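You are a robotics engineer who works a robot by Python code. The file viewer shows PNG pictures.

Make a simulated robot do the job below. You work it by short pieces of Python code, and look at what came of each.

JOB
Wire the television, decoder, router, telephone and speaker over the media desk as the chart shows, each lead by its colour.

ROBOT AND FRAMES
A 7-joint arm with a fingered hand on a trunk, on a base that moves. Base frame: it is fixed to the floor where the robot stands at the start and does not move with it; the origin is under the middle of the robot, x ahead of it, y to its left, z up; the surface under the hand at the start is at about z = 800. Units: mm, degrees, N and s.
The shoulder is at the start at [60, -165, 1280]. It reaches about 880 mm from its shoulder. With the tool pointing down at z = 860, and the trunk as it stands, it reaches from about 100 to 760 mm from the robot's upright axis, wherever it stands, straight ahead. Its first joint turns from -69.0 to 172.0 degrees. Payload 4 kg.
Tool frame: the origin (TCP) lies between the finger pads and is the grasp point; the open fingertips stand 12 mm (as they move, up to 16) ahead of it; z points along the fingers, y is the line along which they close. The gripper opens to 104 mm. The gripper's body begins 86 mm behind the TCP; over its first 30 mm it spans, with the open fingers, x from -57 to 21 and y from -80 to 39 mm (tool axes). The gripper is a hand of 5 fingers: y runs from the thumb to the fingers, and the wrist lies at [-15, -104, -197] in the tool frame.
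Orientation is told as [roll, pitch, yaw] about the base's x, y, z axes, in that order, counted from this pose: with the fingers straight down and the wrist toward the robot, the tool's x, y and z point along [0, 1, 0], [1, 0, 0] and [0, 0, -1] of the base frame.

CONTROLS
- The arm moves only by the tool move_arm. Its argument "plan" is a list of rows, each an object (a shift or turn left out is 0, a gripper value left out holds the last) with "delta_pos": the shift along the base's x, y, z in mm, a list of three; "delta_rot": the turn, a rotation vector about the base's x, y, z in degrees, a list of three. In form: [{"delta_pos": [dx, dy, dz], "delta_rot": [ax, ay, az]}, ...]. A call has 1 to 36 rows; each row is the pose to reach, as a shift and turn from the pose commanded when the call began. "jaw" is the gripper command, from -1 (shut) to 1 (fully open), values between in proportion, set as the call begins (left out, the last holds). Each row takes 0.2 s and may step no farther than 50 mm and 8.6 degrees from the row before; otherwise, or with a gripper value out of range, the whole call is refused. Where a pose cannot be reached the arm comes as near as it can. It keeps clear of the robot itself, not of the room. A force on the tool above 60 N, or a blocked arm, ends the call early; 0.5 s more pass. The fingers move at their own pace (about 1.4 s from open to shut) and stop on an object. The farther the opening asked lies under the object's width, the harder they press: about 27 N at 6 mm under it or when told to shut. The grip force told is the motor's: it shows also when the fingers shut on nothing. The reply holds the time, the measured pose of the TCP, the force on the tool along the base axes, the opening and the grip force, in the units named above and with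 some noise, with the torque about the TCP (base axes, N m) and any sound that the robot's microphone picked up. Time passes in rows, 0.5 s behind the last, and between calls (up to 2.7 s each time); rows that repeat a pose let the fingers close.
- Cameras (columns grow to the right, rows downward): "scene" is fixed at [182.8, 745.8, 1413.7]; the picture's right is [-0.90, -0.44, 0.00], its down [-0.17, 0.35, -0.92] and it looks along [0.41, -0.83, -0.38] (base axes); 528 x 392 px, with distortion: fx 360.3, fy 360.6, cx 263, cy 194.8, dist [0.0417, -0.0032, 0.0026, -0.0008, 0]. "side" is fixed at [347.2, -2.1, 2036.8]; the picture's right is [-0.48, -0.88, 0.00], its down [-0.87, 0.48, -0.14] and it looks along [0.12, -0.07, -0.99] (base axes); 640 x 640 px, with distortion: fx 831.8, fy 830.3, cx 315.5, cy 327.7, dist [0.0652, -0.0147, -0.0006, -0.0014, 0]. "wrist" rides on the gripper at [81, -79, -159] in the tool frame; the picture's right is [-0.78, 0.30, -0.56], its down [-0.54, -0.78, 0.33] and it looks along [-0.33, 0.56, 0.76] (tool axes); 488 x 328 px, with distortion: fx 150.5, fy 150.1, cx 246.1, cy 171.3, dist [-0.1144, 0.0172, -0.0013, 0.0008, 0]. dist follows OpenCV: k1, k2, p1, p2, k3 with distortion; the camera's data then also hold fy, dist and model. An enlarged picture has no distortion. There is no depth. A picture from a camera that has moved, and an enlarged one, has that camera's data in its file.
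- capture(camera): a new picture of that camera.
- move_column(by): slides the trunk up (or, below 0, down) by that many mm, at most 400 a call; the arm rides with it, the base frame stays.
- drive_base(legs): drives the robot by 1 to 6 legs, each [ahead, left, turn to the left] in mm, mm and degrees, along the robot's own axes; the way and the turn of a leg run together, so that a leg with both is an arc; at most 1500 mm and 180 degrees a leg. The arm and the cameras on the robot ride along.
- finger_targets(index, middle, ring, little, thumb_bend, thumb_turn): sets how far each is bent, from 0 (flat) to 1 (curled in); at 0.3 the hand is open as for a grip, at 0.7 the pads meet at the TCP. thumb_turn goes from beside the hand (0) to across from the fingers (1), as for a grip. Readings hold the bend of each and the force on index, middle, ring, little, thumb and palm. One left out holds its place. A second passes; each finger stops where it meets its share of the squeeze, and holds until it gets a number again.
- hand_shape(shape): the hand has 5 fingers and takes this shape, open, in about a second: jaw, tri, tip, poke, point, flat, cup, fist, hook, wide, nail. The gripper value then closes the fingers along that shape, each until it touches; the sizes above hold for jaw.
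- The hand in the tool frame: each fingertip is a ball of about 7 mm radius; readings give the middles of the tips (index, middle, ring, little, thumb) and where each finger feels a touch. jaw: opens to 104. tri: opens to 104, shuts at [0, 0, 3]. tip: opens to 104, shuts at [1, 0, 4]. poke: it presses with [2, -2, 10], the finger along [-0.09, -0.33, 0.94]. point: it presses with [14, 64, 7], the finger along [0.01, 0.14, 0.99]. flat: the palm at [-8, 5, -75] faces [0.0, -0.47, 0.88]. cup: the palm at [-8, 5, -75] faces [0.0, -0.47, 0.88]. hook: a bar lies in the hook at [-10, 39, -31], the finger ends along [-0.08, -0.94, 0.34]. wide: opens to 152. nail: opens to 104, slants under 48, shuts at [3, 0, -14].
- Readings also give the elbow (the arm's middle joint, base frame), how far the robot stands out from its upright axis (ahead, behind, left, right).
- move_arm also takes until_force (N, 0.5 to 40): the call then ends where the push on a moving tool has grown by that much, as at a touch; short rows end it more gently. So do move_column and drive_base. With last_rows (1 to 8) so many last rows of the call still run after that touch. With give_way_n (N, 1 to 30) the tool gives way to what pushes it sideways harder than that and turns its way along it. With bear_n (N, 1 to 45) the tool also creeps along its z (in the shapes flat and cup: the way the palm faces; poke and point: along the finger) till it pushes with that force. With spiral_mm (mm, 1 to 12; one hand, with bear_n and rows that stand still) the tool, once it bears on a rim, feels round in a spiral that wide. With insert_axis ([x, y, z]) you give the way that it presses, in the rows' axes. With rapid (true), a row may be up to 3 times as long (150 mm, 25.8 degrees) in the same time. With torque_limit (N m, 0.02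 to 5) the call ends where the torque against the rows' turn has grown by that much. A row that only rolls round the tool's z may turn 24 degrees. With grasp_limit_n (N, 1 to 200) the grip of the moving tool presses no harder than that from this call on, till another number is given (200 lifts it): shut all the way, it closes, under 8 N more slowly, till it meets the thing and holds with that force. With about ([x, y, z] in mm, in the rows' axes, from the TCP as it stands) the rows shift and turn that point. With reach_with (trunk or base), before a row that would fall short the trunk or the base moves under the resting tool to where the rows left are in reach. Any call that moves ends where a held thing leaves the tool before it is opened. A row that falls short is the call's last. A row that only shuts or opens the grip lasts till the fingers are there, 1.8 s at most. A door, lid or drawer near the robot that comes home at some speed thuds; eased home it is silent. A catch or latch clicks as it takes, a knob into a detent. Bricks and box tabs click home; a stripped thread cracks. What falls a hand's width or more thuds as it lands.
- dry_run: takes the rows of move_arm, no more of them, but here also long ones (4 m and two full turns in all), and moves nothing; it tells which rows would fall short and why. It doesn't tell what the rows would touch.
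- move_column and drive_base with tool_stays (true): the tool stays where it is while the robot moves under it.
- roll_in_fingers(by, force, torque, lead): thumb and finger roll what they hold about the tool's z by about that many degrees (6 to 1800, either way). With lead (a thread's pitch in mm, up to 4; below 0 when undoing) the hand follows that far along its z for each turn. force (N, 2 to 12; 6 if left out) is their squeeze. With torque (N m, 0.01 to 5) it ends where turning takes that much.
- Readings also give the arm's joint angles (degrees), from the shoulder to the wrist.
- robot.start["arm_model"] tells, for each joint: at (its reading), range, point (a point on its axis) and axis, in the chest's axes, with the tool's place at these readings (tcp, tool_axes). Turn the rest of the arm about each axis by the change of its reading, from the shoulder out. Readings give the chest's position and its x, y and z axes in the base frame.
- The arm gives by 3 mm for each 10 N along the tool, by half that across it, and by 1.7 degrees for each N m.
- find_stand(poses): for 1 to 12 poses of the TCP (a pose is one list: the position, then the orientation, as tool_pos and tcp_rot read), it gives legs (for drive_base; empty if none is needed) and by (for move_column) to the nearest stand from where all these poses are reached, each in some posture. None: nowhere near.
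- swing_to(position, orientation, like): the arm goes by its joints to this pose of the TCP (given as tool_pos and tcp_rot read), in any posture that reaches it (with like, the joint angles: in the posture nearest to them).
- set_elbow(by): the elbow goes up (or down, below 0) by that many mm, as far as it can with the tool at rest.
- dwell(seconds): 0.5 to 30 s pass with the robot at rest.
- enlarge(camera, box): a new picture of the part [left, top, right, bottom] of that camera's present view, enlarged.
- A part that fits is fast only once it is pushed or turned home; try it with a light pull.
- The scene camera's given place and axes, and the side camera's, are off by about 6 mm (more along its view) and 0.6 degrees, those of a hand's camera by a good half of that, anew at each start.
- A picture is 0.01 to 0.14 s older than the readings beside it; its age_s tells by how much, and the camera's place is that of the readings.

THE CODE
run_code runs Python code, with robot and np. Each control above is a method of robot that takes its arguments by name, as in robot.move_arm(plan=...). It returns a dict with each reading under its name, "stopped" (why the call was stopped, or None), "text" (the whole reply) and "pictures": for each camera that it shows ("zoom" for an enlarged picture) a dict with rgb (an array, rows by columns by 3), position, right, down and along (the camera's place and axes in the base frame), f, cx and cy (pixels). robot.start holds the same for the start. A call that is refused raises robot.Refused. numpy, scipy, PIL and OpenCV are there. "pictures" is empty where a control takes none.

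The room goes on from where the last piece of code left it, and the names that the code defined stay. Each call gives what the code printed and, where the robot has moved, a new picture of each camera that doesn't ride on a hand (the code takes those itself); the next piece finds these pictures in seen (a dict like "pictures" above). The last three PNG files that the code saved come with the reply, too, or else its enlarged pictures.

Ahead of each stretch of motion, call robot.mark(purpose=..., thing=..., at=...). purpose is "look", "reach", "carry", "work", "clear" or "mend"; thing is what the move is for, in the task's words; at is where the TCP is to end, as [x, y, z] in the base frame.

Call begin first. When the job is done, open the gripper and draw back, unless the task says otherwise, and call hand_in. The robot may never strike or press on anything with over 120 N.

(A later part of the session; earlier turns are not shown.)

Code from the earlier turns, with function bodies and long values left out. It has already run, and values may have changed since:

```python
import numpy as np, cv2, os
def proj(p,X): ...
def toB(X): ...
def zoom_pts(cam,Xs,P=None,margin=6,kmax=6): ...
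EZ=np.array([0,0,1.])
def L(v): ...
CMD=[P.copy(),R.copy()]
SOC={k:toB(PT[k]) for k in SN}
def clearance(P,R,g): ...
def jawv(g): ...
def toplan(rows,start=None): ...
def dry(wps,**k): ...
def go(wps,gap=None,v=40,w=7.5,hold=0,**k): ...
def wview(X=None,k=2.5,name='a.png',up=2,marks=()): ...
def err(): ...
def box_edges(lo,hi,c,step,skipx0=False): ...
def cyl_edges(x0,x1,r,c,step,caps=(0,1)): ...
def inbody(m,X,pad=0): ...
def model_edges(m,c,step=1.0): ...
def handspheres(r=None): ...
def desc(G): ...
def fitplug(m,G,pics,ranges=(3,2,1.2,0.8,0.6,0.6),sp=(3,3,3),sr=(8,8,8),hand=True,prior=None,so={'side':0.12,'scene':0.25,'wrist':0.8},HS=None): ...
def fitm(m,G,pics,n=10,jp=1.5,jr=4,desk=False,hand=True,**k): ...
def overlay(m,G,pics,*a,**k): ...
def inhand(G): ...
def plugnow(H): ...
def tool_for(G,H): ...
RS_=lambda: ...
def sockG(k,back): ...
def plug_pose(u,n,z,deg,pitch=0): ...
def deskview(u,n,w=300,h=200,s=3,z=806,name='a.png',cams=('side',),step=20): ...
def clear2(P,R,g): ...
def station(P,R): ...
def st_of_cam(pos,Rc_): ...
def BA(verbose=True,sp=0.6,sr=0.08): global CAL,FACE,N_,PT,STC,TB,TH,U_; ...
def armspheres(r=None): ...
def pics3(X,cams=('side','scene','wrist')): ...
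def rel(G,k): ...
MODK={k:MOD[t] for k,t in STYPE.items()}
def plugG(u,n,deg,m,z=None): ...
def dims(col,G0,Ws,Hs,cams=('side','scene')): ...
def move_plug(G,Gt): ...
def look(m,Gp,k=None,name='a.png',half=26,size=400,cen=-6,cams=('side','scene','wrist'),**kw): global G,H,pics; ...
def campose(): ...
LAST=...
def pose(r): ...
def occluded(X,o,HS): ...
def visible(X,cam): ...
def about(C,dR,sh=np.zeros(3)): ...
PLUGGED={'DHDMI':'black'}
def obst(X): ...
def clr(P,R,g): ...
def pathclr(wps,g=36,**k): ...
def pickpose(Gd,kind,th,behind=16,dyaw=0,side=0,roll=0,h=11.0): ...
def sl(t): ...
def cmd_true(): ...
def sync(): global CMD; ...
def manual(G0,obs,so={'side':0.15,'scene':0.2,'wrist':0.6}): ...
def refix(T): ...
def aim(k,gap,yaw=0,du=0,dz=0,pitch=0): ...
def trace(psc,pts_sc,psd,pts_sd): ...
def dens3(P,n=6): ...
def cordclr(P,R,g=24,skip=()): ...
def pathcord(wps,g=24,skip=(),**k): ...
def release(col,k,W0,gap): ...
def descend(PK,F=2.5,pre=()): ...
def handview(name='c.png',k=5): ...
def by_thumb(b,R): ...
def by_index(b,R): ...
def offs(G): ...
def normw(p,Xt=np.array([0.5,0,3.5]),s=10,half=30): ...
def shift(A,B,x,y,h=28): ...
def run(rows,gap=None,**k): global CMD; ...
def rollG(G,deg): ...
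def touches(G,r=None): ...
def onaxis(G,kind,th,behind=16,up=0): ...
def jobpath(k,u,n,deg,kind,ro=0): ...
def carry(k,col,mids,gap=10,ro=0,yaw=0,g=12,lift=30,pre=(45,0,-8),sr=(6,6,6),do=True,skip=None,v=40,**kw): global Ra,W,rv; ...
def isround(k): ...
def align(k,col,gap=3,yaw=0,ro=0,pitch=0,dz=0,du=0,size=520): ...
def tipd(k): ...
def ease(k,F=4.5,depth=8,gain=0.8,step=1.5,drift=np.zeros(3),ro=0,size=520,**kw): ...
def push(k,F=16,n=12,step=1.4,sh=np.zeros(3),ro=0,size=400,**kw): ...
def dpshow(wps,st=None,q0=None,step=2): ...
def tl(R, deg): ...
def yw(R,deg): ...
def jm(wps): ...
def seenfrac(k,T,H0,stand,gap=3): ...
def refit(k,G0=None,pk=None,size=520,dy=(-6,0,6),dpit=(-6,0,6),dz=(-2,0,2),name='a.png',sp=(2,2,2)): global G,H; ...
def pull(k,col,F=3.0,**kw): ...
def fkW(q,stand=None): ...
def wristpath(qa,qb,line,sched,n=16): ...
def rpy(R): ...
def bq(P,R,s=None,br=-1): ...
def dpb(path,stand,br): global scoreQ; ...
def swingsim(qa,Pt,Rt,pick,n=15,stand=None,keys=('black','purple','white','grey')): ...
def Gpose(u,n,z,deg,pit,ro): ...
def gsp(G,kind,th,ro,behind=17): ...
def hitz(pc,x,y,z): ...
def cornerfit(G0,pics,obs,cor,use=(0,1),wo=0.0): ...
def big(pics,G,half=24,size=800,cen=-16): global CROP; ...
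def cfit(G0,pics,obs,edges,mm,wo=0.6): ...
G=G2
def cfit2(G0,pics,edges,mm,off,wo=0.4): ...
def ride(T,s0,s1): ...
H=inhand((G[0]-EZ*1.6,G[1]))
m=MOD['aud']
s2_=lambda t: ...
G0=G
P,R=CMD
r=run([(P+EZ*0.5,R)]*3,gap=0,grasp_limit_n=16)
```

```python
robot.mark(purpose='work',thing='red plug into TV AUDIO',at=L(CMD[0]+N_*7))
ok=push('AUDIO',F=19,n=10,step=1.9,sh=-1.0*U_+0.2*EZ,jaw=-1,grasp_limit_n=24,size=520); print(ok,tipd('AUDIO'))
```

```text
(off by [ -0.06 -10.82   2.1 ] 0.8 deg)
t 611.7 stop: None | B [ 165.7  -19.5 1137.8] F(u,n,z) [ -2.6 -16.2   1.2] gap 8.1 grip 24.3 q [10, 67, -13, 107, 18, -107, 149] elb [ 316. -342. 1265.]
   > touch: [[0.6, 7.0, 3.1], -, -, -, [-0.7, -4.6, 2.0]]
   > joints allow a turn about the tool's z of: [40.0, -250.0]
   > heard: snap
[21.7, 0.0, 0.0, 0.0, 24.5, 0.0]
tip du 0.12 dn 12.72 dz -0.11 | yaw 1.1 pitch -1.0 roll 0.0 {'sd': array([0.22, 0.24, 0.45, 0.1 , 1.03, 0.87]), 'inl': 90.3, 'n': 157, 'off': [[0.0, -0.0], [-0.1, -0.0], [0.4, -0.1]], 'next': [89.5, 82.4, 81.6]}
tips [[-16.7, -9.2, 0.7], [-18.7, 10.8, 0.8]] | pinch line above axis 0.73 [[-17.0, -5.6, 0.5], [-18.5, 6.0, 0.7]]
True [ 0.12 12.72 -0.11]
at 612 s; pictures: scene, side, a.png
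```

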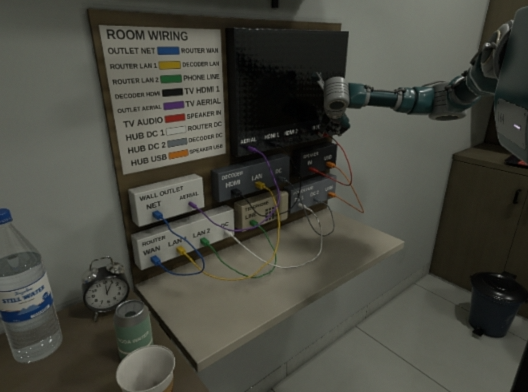

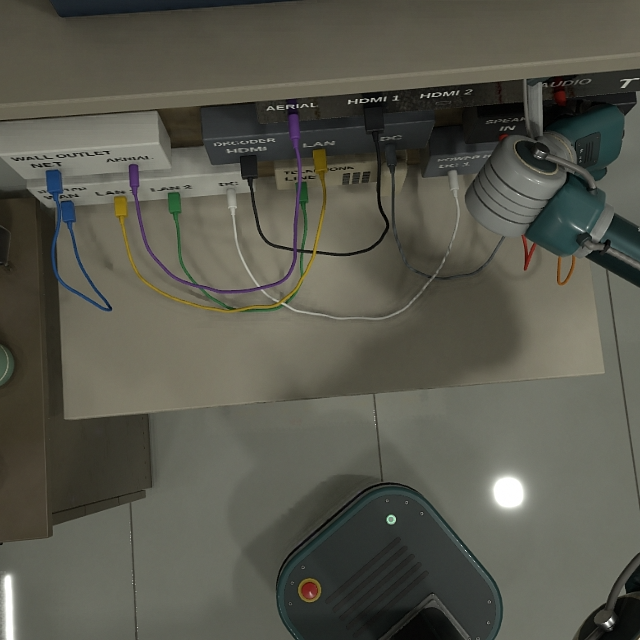

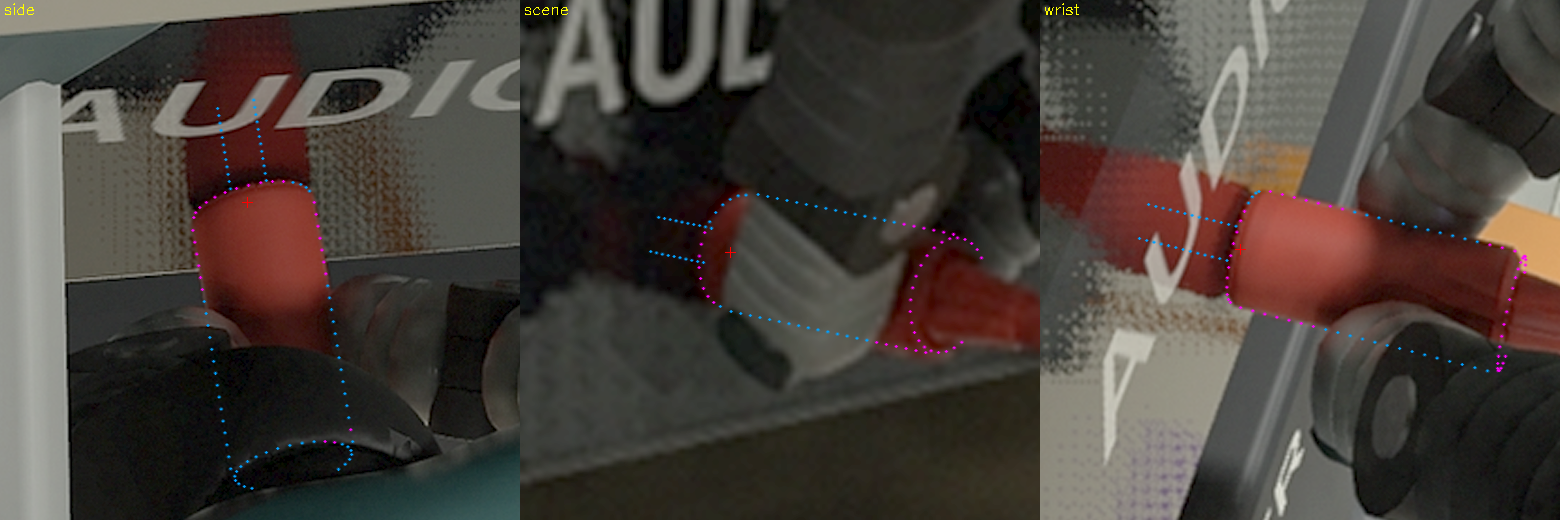

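```python
r=pull('AUDIO','red'); print(r['finger forces'])
look(MODK['AUDIO'],aim('AUDIO',-12.6),'AUDIO','a.png',sr=(0.1,3,3),sp=(2.5,0.8,0.8),size=520); print(offs(G),touches(G)); print(toB(CMD[0]))
```

```text
(off by [-2.03  1.98  0.33] 0.3 deg)
t 613.5 stop: None | B [ 163.6  -23.1 1137.5] F(u,n,z) [-0.8  5.6 -1.2] gap 8.0 grip 24.0 q [8, 67, -11, 110, 18, -108, 150] elb [ 319. -345. 1267.]
   > touch: [[0.8, 7.2, 3.2], -, -, -, [1.7, -4.4, 3.8]]
   > joints allow a turn about the tool's z of: [30.0, -250.0]
[20.6, 0.1, 0.1, 0.0, 21.5, 0.0]
tip du -0.02 dn 12.65 dz -0.03 | yaw -0.7 pitch -1.4 roll -0.0 {'sd': array([0.23, 0.24, 0.47, 0.1 , 1.11, 1.05]), 'inl': 93.7, 'n': 167, 'off': [[-0.0, -0.0], [-0.1, -0.0], [0.8, 0.2]], 'next': [93.7, 93.6, 93.6]}
tips [[-19.9, -8.3, -0.0], [-20.1, 12.0, 2.5]] | pinch line above axis 1.00 [[-20.1, -4.9, -0.1], [-19.2, 6.7, 0.1]]
[ 165.67  -25.09 1137.17]
at 613 s; pictures: scene, side, a.png
```

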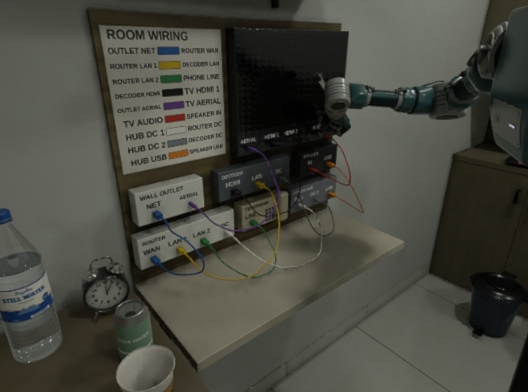

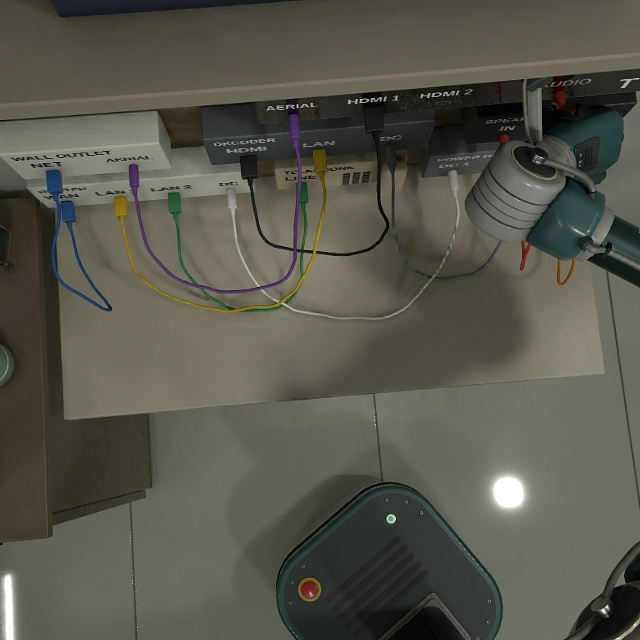

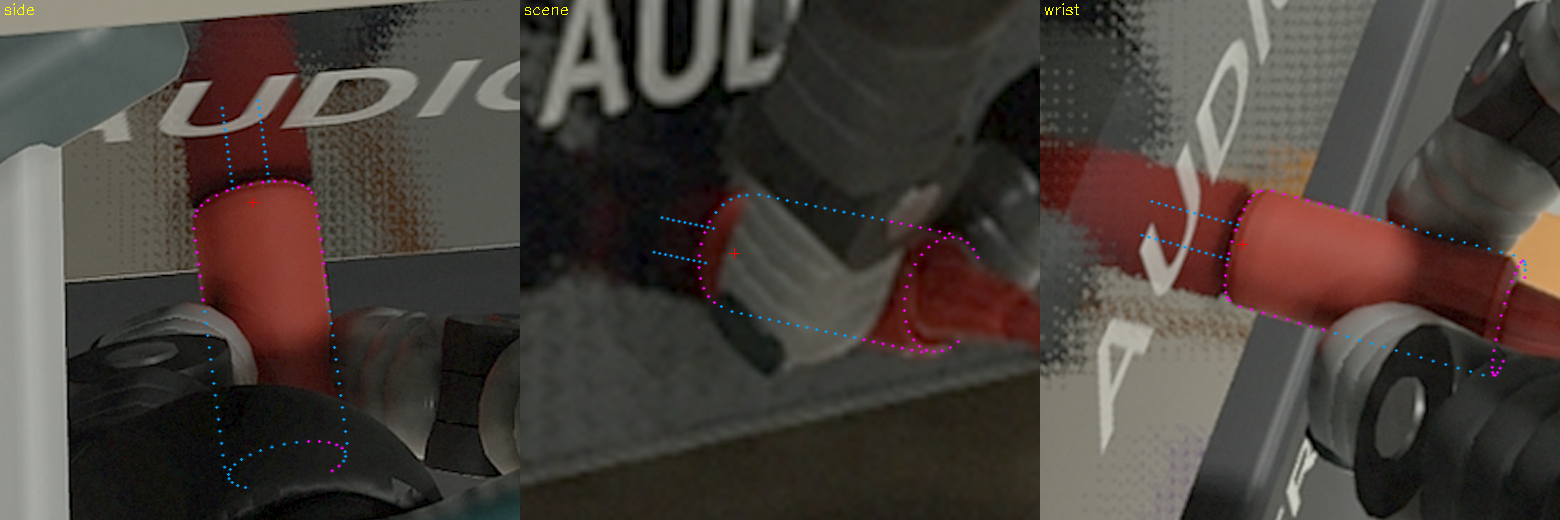

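```python
PLUGGED['AUDIO']='red'
from PIL import Image
a=robot.enlarge(camera='scene',box=[290,60,400,240])['pictures']['zoom']['rgb']
b=robot.enlarge(camera='side',box=[470,70,630,300])['pictures']['zoom']['rgb']
c=robot.capture(camera='wrist')['pictures']['wrist']['rgb']
import cv2
def hcat(ims,h=640):
    return np.hstack([cv2.resize(i,(int(i.shape[1]*h/i.shape[0]),h),interpolation=cv2.INTER_CUBIC) for i in ims])
Image.fromarray(np.clip((hcat([a,b,c])/255.)**0.7*255,0,255).astype(np.uint8)).save('a.png')
P,R=CMD
W0=[(P+EZ*12-N_*8,R),(P+EZ*26-N_*45,yw(3)@R if False else R),(P+EZ*30-N_*115,R)]
dry(W0,v=14)
```

```text
11 rows: every row is in reach
at 613 s; pictures: scene, side
```

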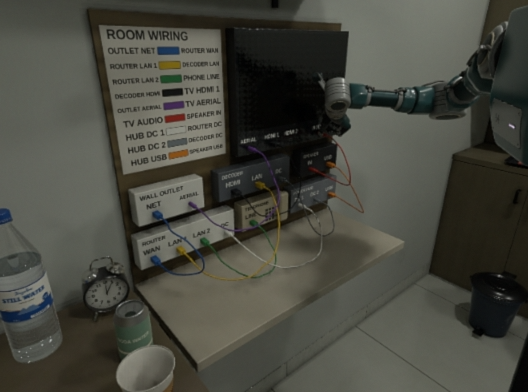

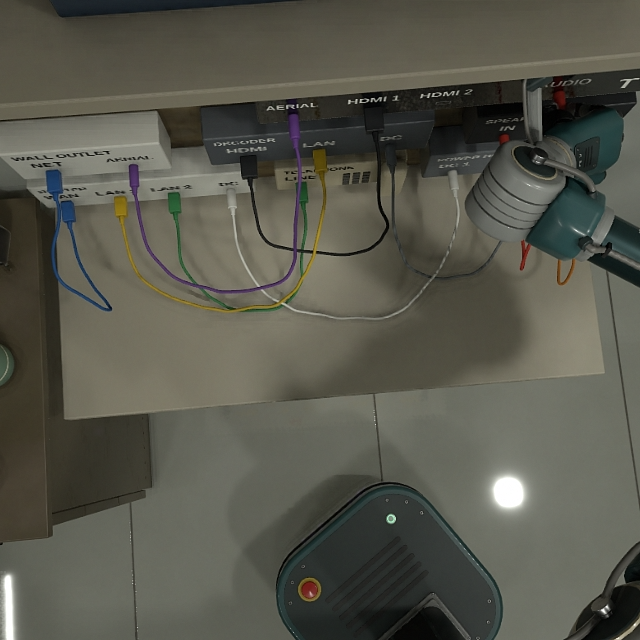

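View /tmp/a.png

```text
The path /tmp/a.png does not exist. Please provide a valid path.
```

```python
Image.fromarray(np.clip((hcat([a,b,c])/255.)**0.7*255,0,255).astype(np.uint8)).save('b.png')
print(pathclr(W0,g=24,v=14))
import os; print(os.getcwd())
```

```text
[0.3, 0.8, 3.5, 10.5, 21.2, 32.7, 44.9, 57.4, 70.1, 79.1, 82.9]
/workdir/runs/start0
at 613 s; pictures: none, as the robot has not moved
```

View /workdir/runs/start0/b.png

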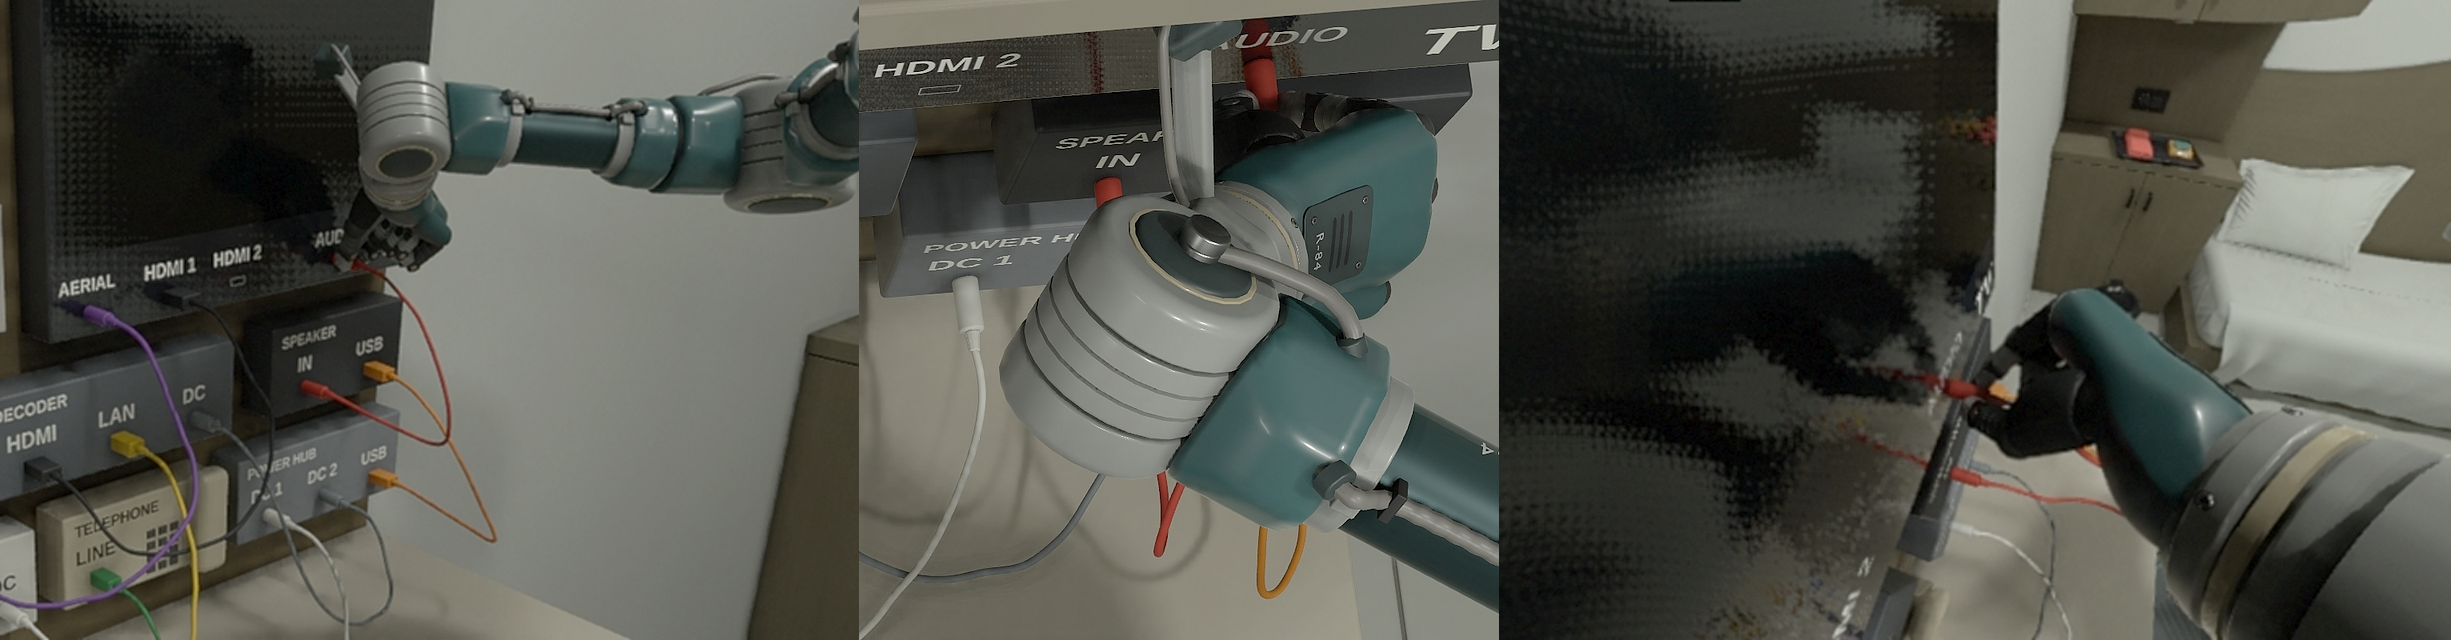

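```python
print(PLUGGED)
Gs,Hs=G,H
res={}
tiles=[]
for k in PLUGGED:
    if k in('AUDIO',): continue
    try:
        print(k,PLUGGED[k],MODK[k]['l'],end=' : ')
        look(MODK[k],aim(k,-MODK[k]['l']+0.5),k,'t_%s.png'%k,cams=('side','scene'),sr=(0.1 if isround(k) else 2,2,2),sp=(2.0,0.5,0.5))
        res[k]=tipd(k)
    except Exception as e: print('ERR',e)
G,H=Gs,Hs
```

```text
{'DHDMI': 'black', 'HDMI1': 'black', 'TAER': 'purple', 'OAER': 'purple', 'WAN': 'blue', 'DC2': 'grey', 'DC1': 'white', 'DDC': 'grey', 'RDC': 'white', 'LAN2': 'green', 'LAN1': 'yellow', 'NET': 'blue', 'LINE': 'green', 'DLAN': 'yellow', 'HUSB': 'orange', 'SUSB': 'orange', 'SIN': 'red', 'AUDIO': 'red'}
DHDMI black 9 : tip du -0.22 dn 9.34 dz 0.14 | yaw 0.1 pitch 1.0 roll 2.0 {'sd': array([0.22, 0.18, 0.28, 0.55, 0.62, 0.4 ]), 'inl': 116.6, 'n': 251, 'off': [[-0.0, -0.0], [0.0, 0.0]], 'next': [116.4, 116.4, 116.3]}
HDMI1 black 9 : tip du -0.07 dn 8.41 dz 0.31 | yaw 0.3 pitch 0.1 roll -1.2 {'sd': array([0.22, 0.18, 0.23, 0.56, 0.46, 0.47]), 'inl': 112.9, 'n': 306, 'off': [[0.1, 0.1], [-0.1, -0.1]], 'next': [112.8, 112.7, 112.7]}
TAER purple 13 : tip du -0.04 dn 12.78 dz 0.34 | yaw 0.2 pitch 1.0 roll -0.0 {'sd': array([0.21, 0.17, 0.24, 0.1 , 0.51, 0.43]), 'inl': 132.3, 'n': 195, 'off': [[0.0, 0.0], [-0.0, -0.0]], 'next': [131.3, 131.3, 131.2]}
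OAER purple 13 : tip du -0.01 dn 13.03 dz -0.05 | yaw -0.6 pitch -0.1 roll -0.0 {'sd': array([0.25, 0.17, 0.26, 0.1 , 0.58, 0.42]), 'inl': 118.5, 'n': 174, 'off': [[0.0, 0.0], [-0.0, -0.0]], 'next': [113.1, 112.8, 112.8]}
WAN blue 11.7 : tip du -0.25 dn 10.87 dz 0.31 | yaw 2.4 pitch 2.6 roll 1.0 {'sd': array([0.2 , 0.15, 0.26, 0.58, 0.5 , 0.35]), 'inl': 157.8, 'n': 285, 'off': [[0.0, 0.0], [-0.0, 0.0]], 'next': [157.7, 157.2, 156.4]}
DC2 grey 9 : tip du -0.02 dn 8.77 dz 0.06 | yaw -0.4 pitch 1.0 roll 0.0 {'sd': array([0.69, 0.45, 0.35, 0.1 , 0.96, 1.4 ]), 'inl': 20.0, 'n': 98, 'off': [[-0.0, 0.0]], 'next': [20.0, 20.0, 19.9]}
DC1 white 9 : tip du -0.01 dn 8.65 dz -0.02 | yaw 1.4 pitch 0.7 roll -0.0 {'sd': array([0.21, 0.2 , 0.28, 0.1 , 0.7 , 0.64]), 'inl': 90.8, 'n': 204, 'off': [[0.0, -0.0], [-0.0, 0.0]], 'next': [90.7, 90.7, 90.7]}
DDC grey 9 : tip du -0.14 dn 8.47 dz 0.01 | yaw 0.5 pitch -0.9 roll 0.0 {'sd': array([0.23, 0.23, 0.28, 0.1 , 0.73, 0.69]), 'inl': 69.5, 'n': 204, 'off': [[-0.0, 0.0], [-0.0, -0.0]], 'next': [69.3, 69.2, 69.1]}
RDC white 9 : tip du -0.00 dn 8.50 dz 0.09 | yaw 0.8 pitch -0.2 roll 0.0 {'sd': array([0.24, 0.21, 0.28, 0.1 , 0.68, 0.62]), 'inl': 82.0, 'n': 204, 'off': [[0.0, 0.0], [-0.0, -0.0]], 'next': [82.0, 81.8, 81.8]}
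LAN2 green 11.7 : tip du -0.16 dn 12.49 dz 0.03 | yaw 0.1 pitch 1.2 roll -0.1 {'sd': array([0.25, 0.16, 0.3 , 0.61, 0.69, 0.38]), 'inl': 122.8, 'n': 235, 'off': [[0.0, 0.0], [-0.1, 0.0]], 'next': [122.3, 121.4, 121.4]}
LAN1 yellow 11.7 : tip du -0.04 dn 11.55 dz 0.13 | yaw 0.1 pitch -0.1 roll 1.5 {'sd': array([0.23, 0.15, 0.26, 0.55, 0.48, 0.37]), 'inl': 154.3, 'n': 284, 'off': [[-0.0, -0.0], [0.0, -0.0]], 'next': [150.0, 134.9, 134.7]}
NET blue 11.7 : tip du -0.09 dn 11.51 dz 0.16 | yaw 1.8 pitch 0.2 roll 0.3 {'sd': array([0.24, 0.16, 0.25, 0.63, 0.49, 0.38]), 'inl': 138.7, 'n': 262, 'off': [[0.0, 0.0], [0.0, -0.0]], 'next': [135.9, 130.6, 129.9]}
LINE green 11.7 : tip du -0.21 dn 11.16 dz 0.12 | yaw 0.7 pitch -0.3 roll 0.5 {'sd': array([0.34, 0.16, 0.28, 0.63, 0.68, 0.38]), 'inl': 120.1, 'n': 252, 'off': [[-0.0, -0.0], [0.1, -0.0]], 'next': [109.9, 109.8, 109.8]}
DLAN yellow 11.7 : tip du -0.09 dn 12.19 dz -0.12 | yaw 1.0 pitch -0.6 roll -3.4 {'sd': array([0.23, 0.17, 0.27, 0.51, 0.57, 0.36]), 'inl': 145.1, 'n': 237, 'off': [[0.0, 0.0], [-0.1, -0.0]], 'next': [145.0, 144.8, 144.5]}
HUSB orange 9 : tip du 0.02 dn 8.53 dz 0.00 | yaw 0.3 pitch -0.8 roll -0.1 {'sd': array([0.48, 0.45, 0.29, 0.65, 0.59, 1.17]), 'inl': 79.9, 'n': 141, 'off': [[0.0, 0.0], [0.0, -0.0]], 'next': [67.0, 67.0, 67.0]}
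SUSB orange 9 : tip du 0.05 dn 8.96 dz 0.30 | yaw -0.9 pitch 2.7 roll -1.2 {'sd': array([0.55, 0.45, 0.29, 0.63, 0.53, 1.13]), 'inl': 74.1, 'n': 124, 'off': [[0.0, 0.0], [-0.0, 0.0]], 'next': [74.0, 73.9, 73.1]}
SIN red 13 : tip du 0.26 dn 12.70 dz 0.11 | yaw -0.6 pitch -0.8 roll -0.0 {'sd': array([0.55, 0.45, 0.28, 0.1 , 0.6 , 1.03]), 'inl': 69.4, 'n': 98, 'off': [[0.0, -0.0]], 'next': [68.9, 68.9, 68.8]}
at 613 s; pictures: t_HUSB.png, t_SUSB.png, t_SIN.png
```

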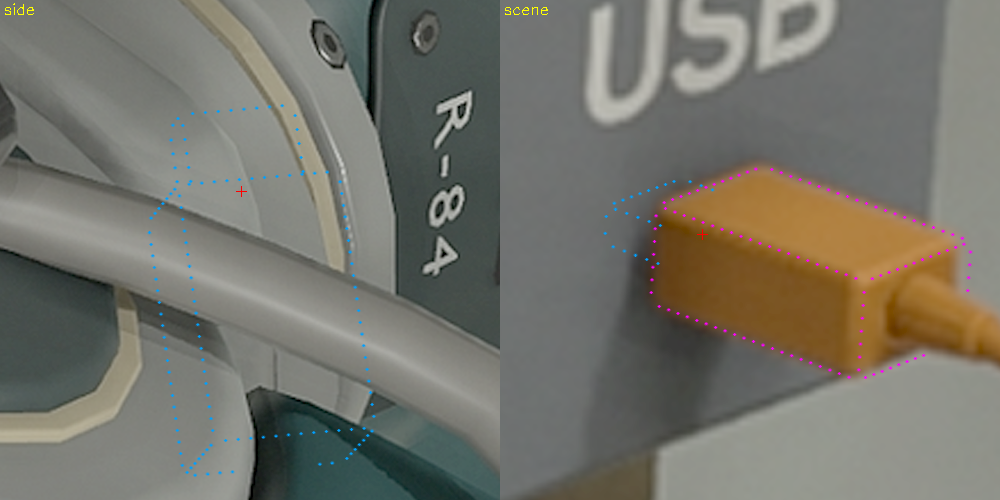

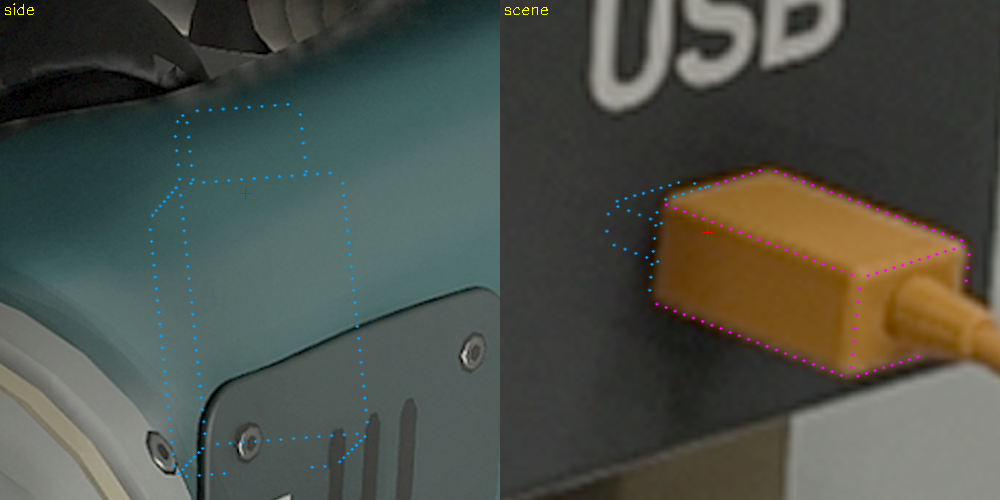

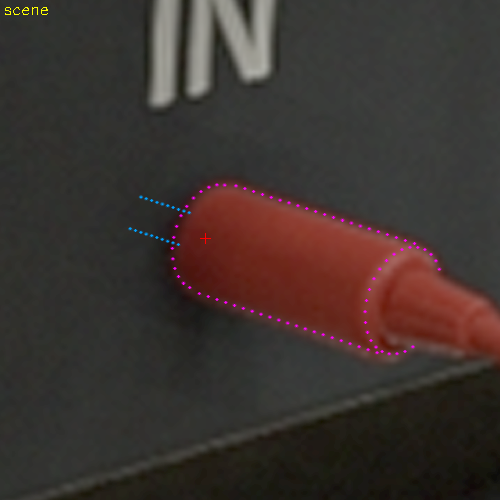

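```python
ims=[np.array(Image.open('t_%s.png'%k).convert('RGB')) for k in ['WAN','NET','LAN1','LAN2','LINE','DLAN']]
Image.fromarray(np.vstack([np.hstack(ims[0:2]),np.hstack(ims[2:4]),np.hstack(ims[4:6])])).save('b.png')
```

```text
at 613 s; pictures: b.png
```

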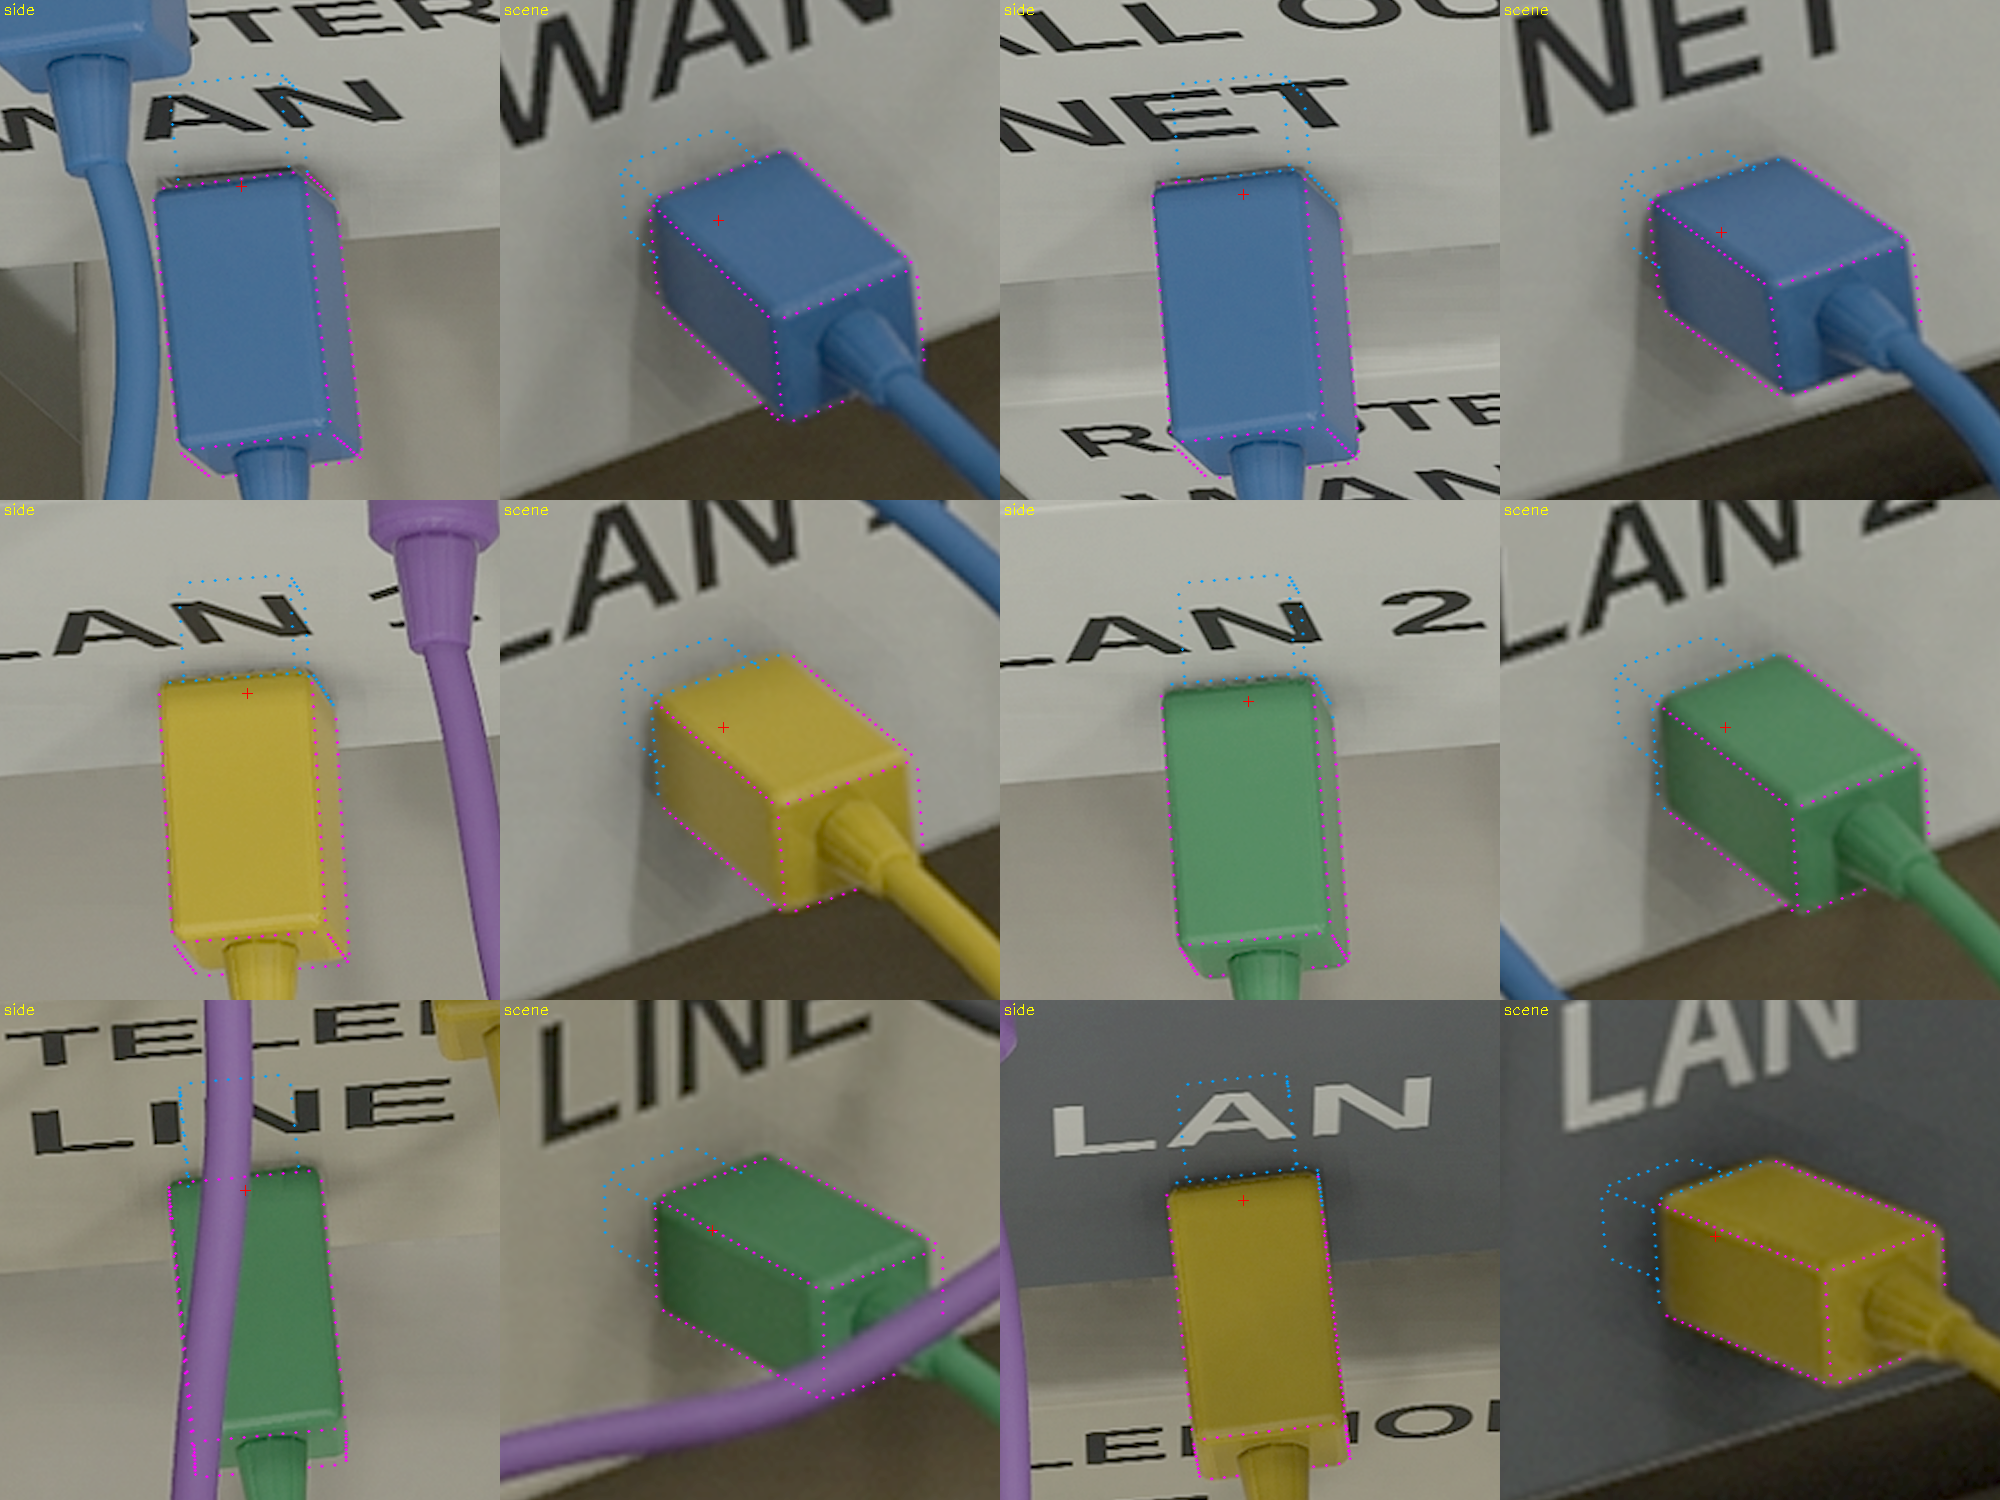

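```python
def avgz(cam,X,n=6):
    ps=[zoom_pts(cam,[X]) for _ in range(n)]
    q=dict(ps[0]); q['rgb']=np.mean([p['rgb'].astype(float) for p in ps],0); return q
tiles=[]
for k in ['WAN','LAN1','LAN2','NET']:
    row=[]
    for cam,hw in(('side',60),('scene',40)):
        q=avgz(cam,PT[k]+EZ*5); uv=np.ravel(proj(q,PT[k]+EZ*5))
        im=cv2.getRectSubPix(q['rgb'].astype(np.float32),(2*hw,2*hw),(float(uv[0]),float(uv[1])))
        row.append(cv2.resize(im,(480,480),interpolation=cv2.INTER_CUBIC))
    tiles.append(np.vstack(row))
Image.fromarray(np.clip(np.hstack(tiles)*1.25,0,255).astype(np.uint8)).save('b.png')
print({k:SOC[k] for k in ['WAN','LAN1','LAN2','RDC','NET','OAER']}); print(MODK['WAN'])
```

```text
{'WAN': array([-458.74,   -0.  ,  889.83]), 'LAN1': array([-383.87,    0.  ,  889.83]), 'LAN2': array([-308.8 ,    0.  ,  889.83]), 'RDC': array([-228.83,    0.  ,  889.83]), 'NET': array([-438.77,    0.  , 1014.75]), 'OAER': array([-338.82,   -0.  , 1014.75])}
{'k': 'box', 'L': 28, 'W': 16, 'H': 12.8, 'l': 11.7, 'w': 11.7, 'h': 8}
at 613 s; pictures: b.png
```

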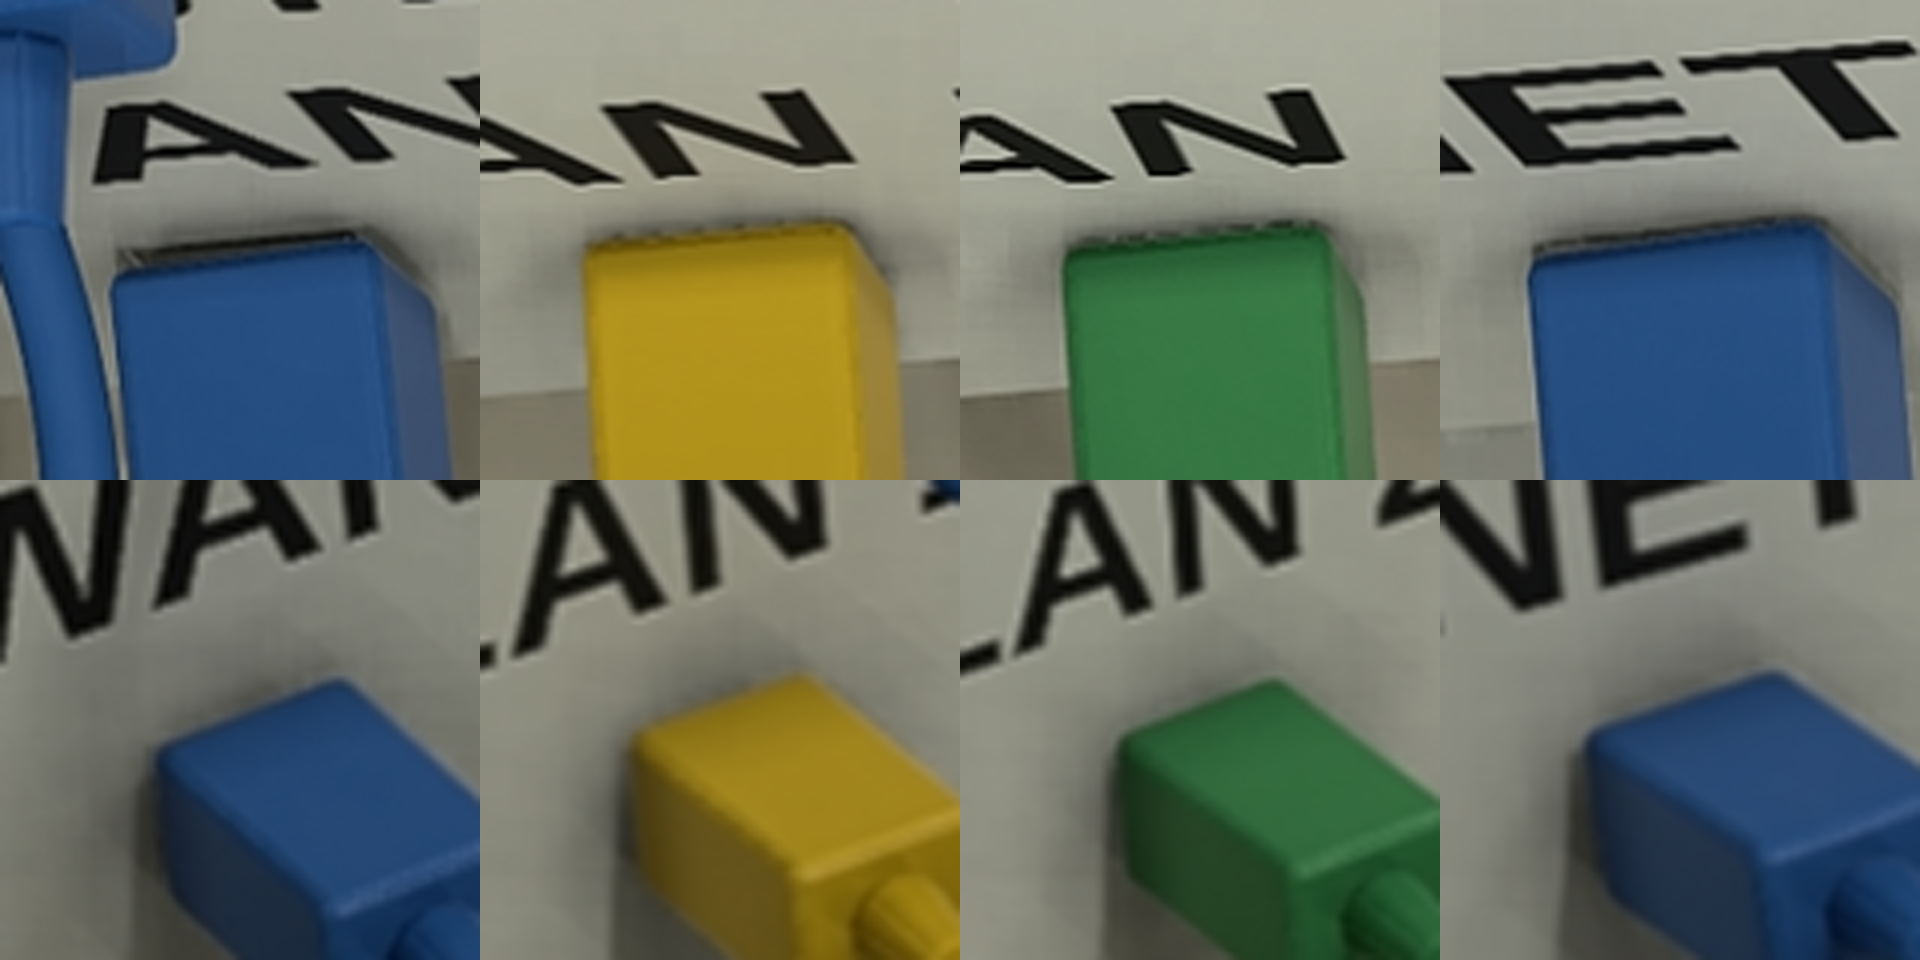

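```python
P,R=CMD
W0=[(P+EZ*12-N_*8,R),(P+EZ*26-N_*45,R),(P+EZ*30-N_*115,R)]
r=release('red','AUDIO',W0,24)
look(MODK['AUDIO'],aim('AUDIO',-12.6),'AUDIO','a.png',sr=(0.1,3,3),sp=(2.5,0.8,0.8),size=520)
```

```text
(off by [ 0.07 -1.77  0.83] 0.2 deg)
t 618.4 stop: None | B [ 165.7 -141.9 1168. ] F(u,n,z) [ 0.4  0.6 -0.5] gap 24.6 grip 0.1 q [-28, 80, 15, 135, 32, -116, 171] elb [ 365. -371. 1343.]
   > joints allow a turn about the tool's z of: [0.0, -110.0]
tip du 0.03 dn 12.73 dz -0.12 | yaw -0.2 pitch -1.3 roll -0.0 {'sd': array([0.21, 0.19, 0.25, 0.1 , 0.45, 0.37]), 'inl': 219.5, 'n': 294, 'off': [[0.1, 0.0], [-0.1, -0.0], [0.2, 0.6]], 'next': [219.2, 218.6, 205.3]}
at 618 s; pictures: scene, side, a.png
```

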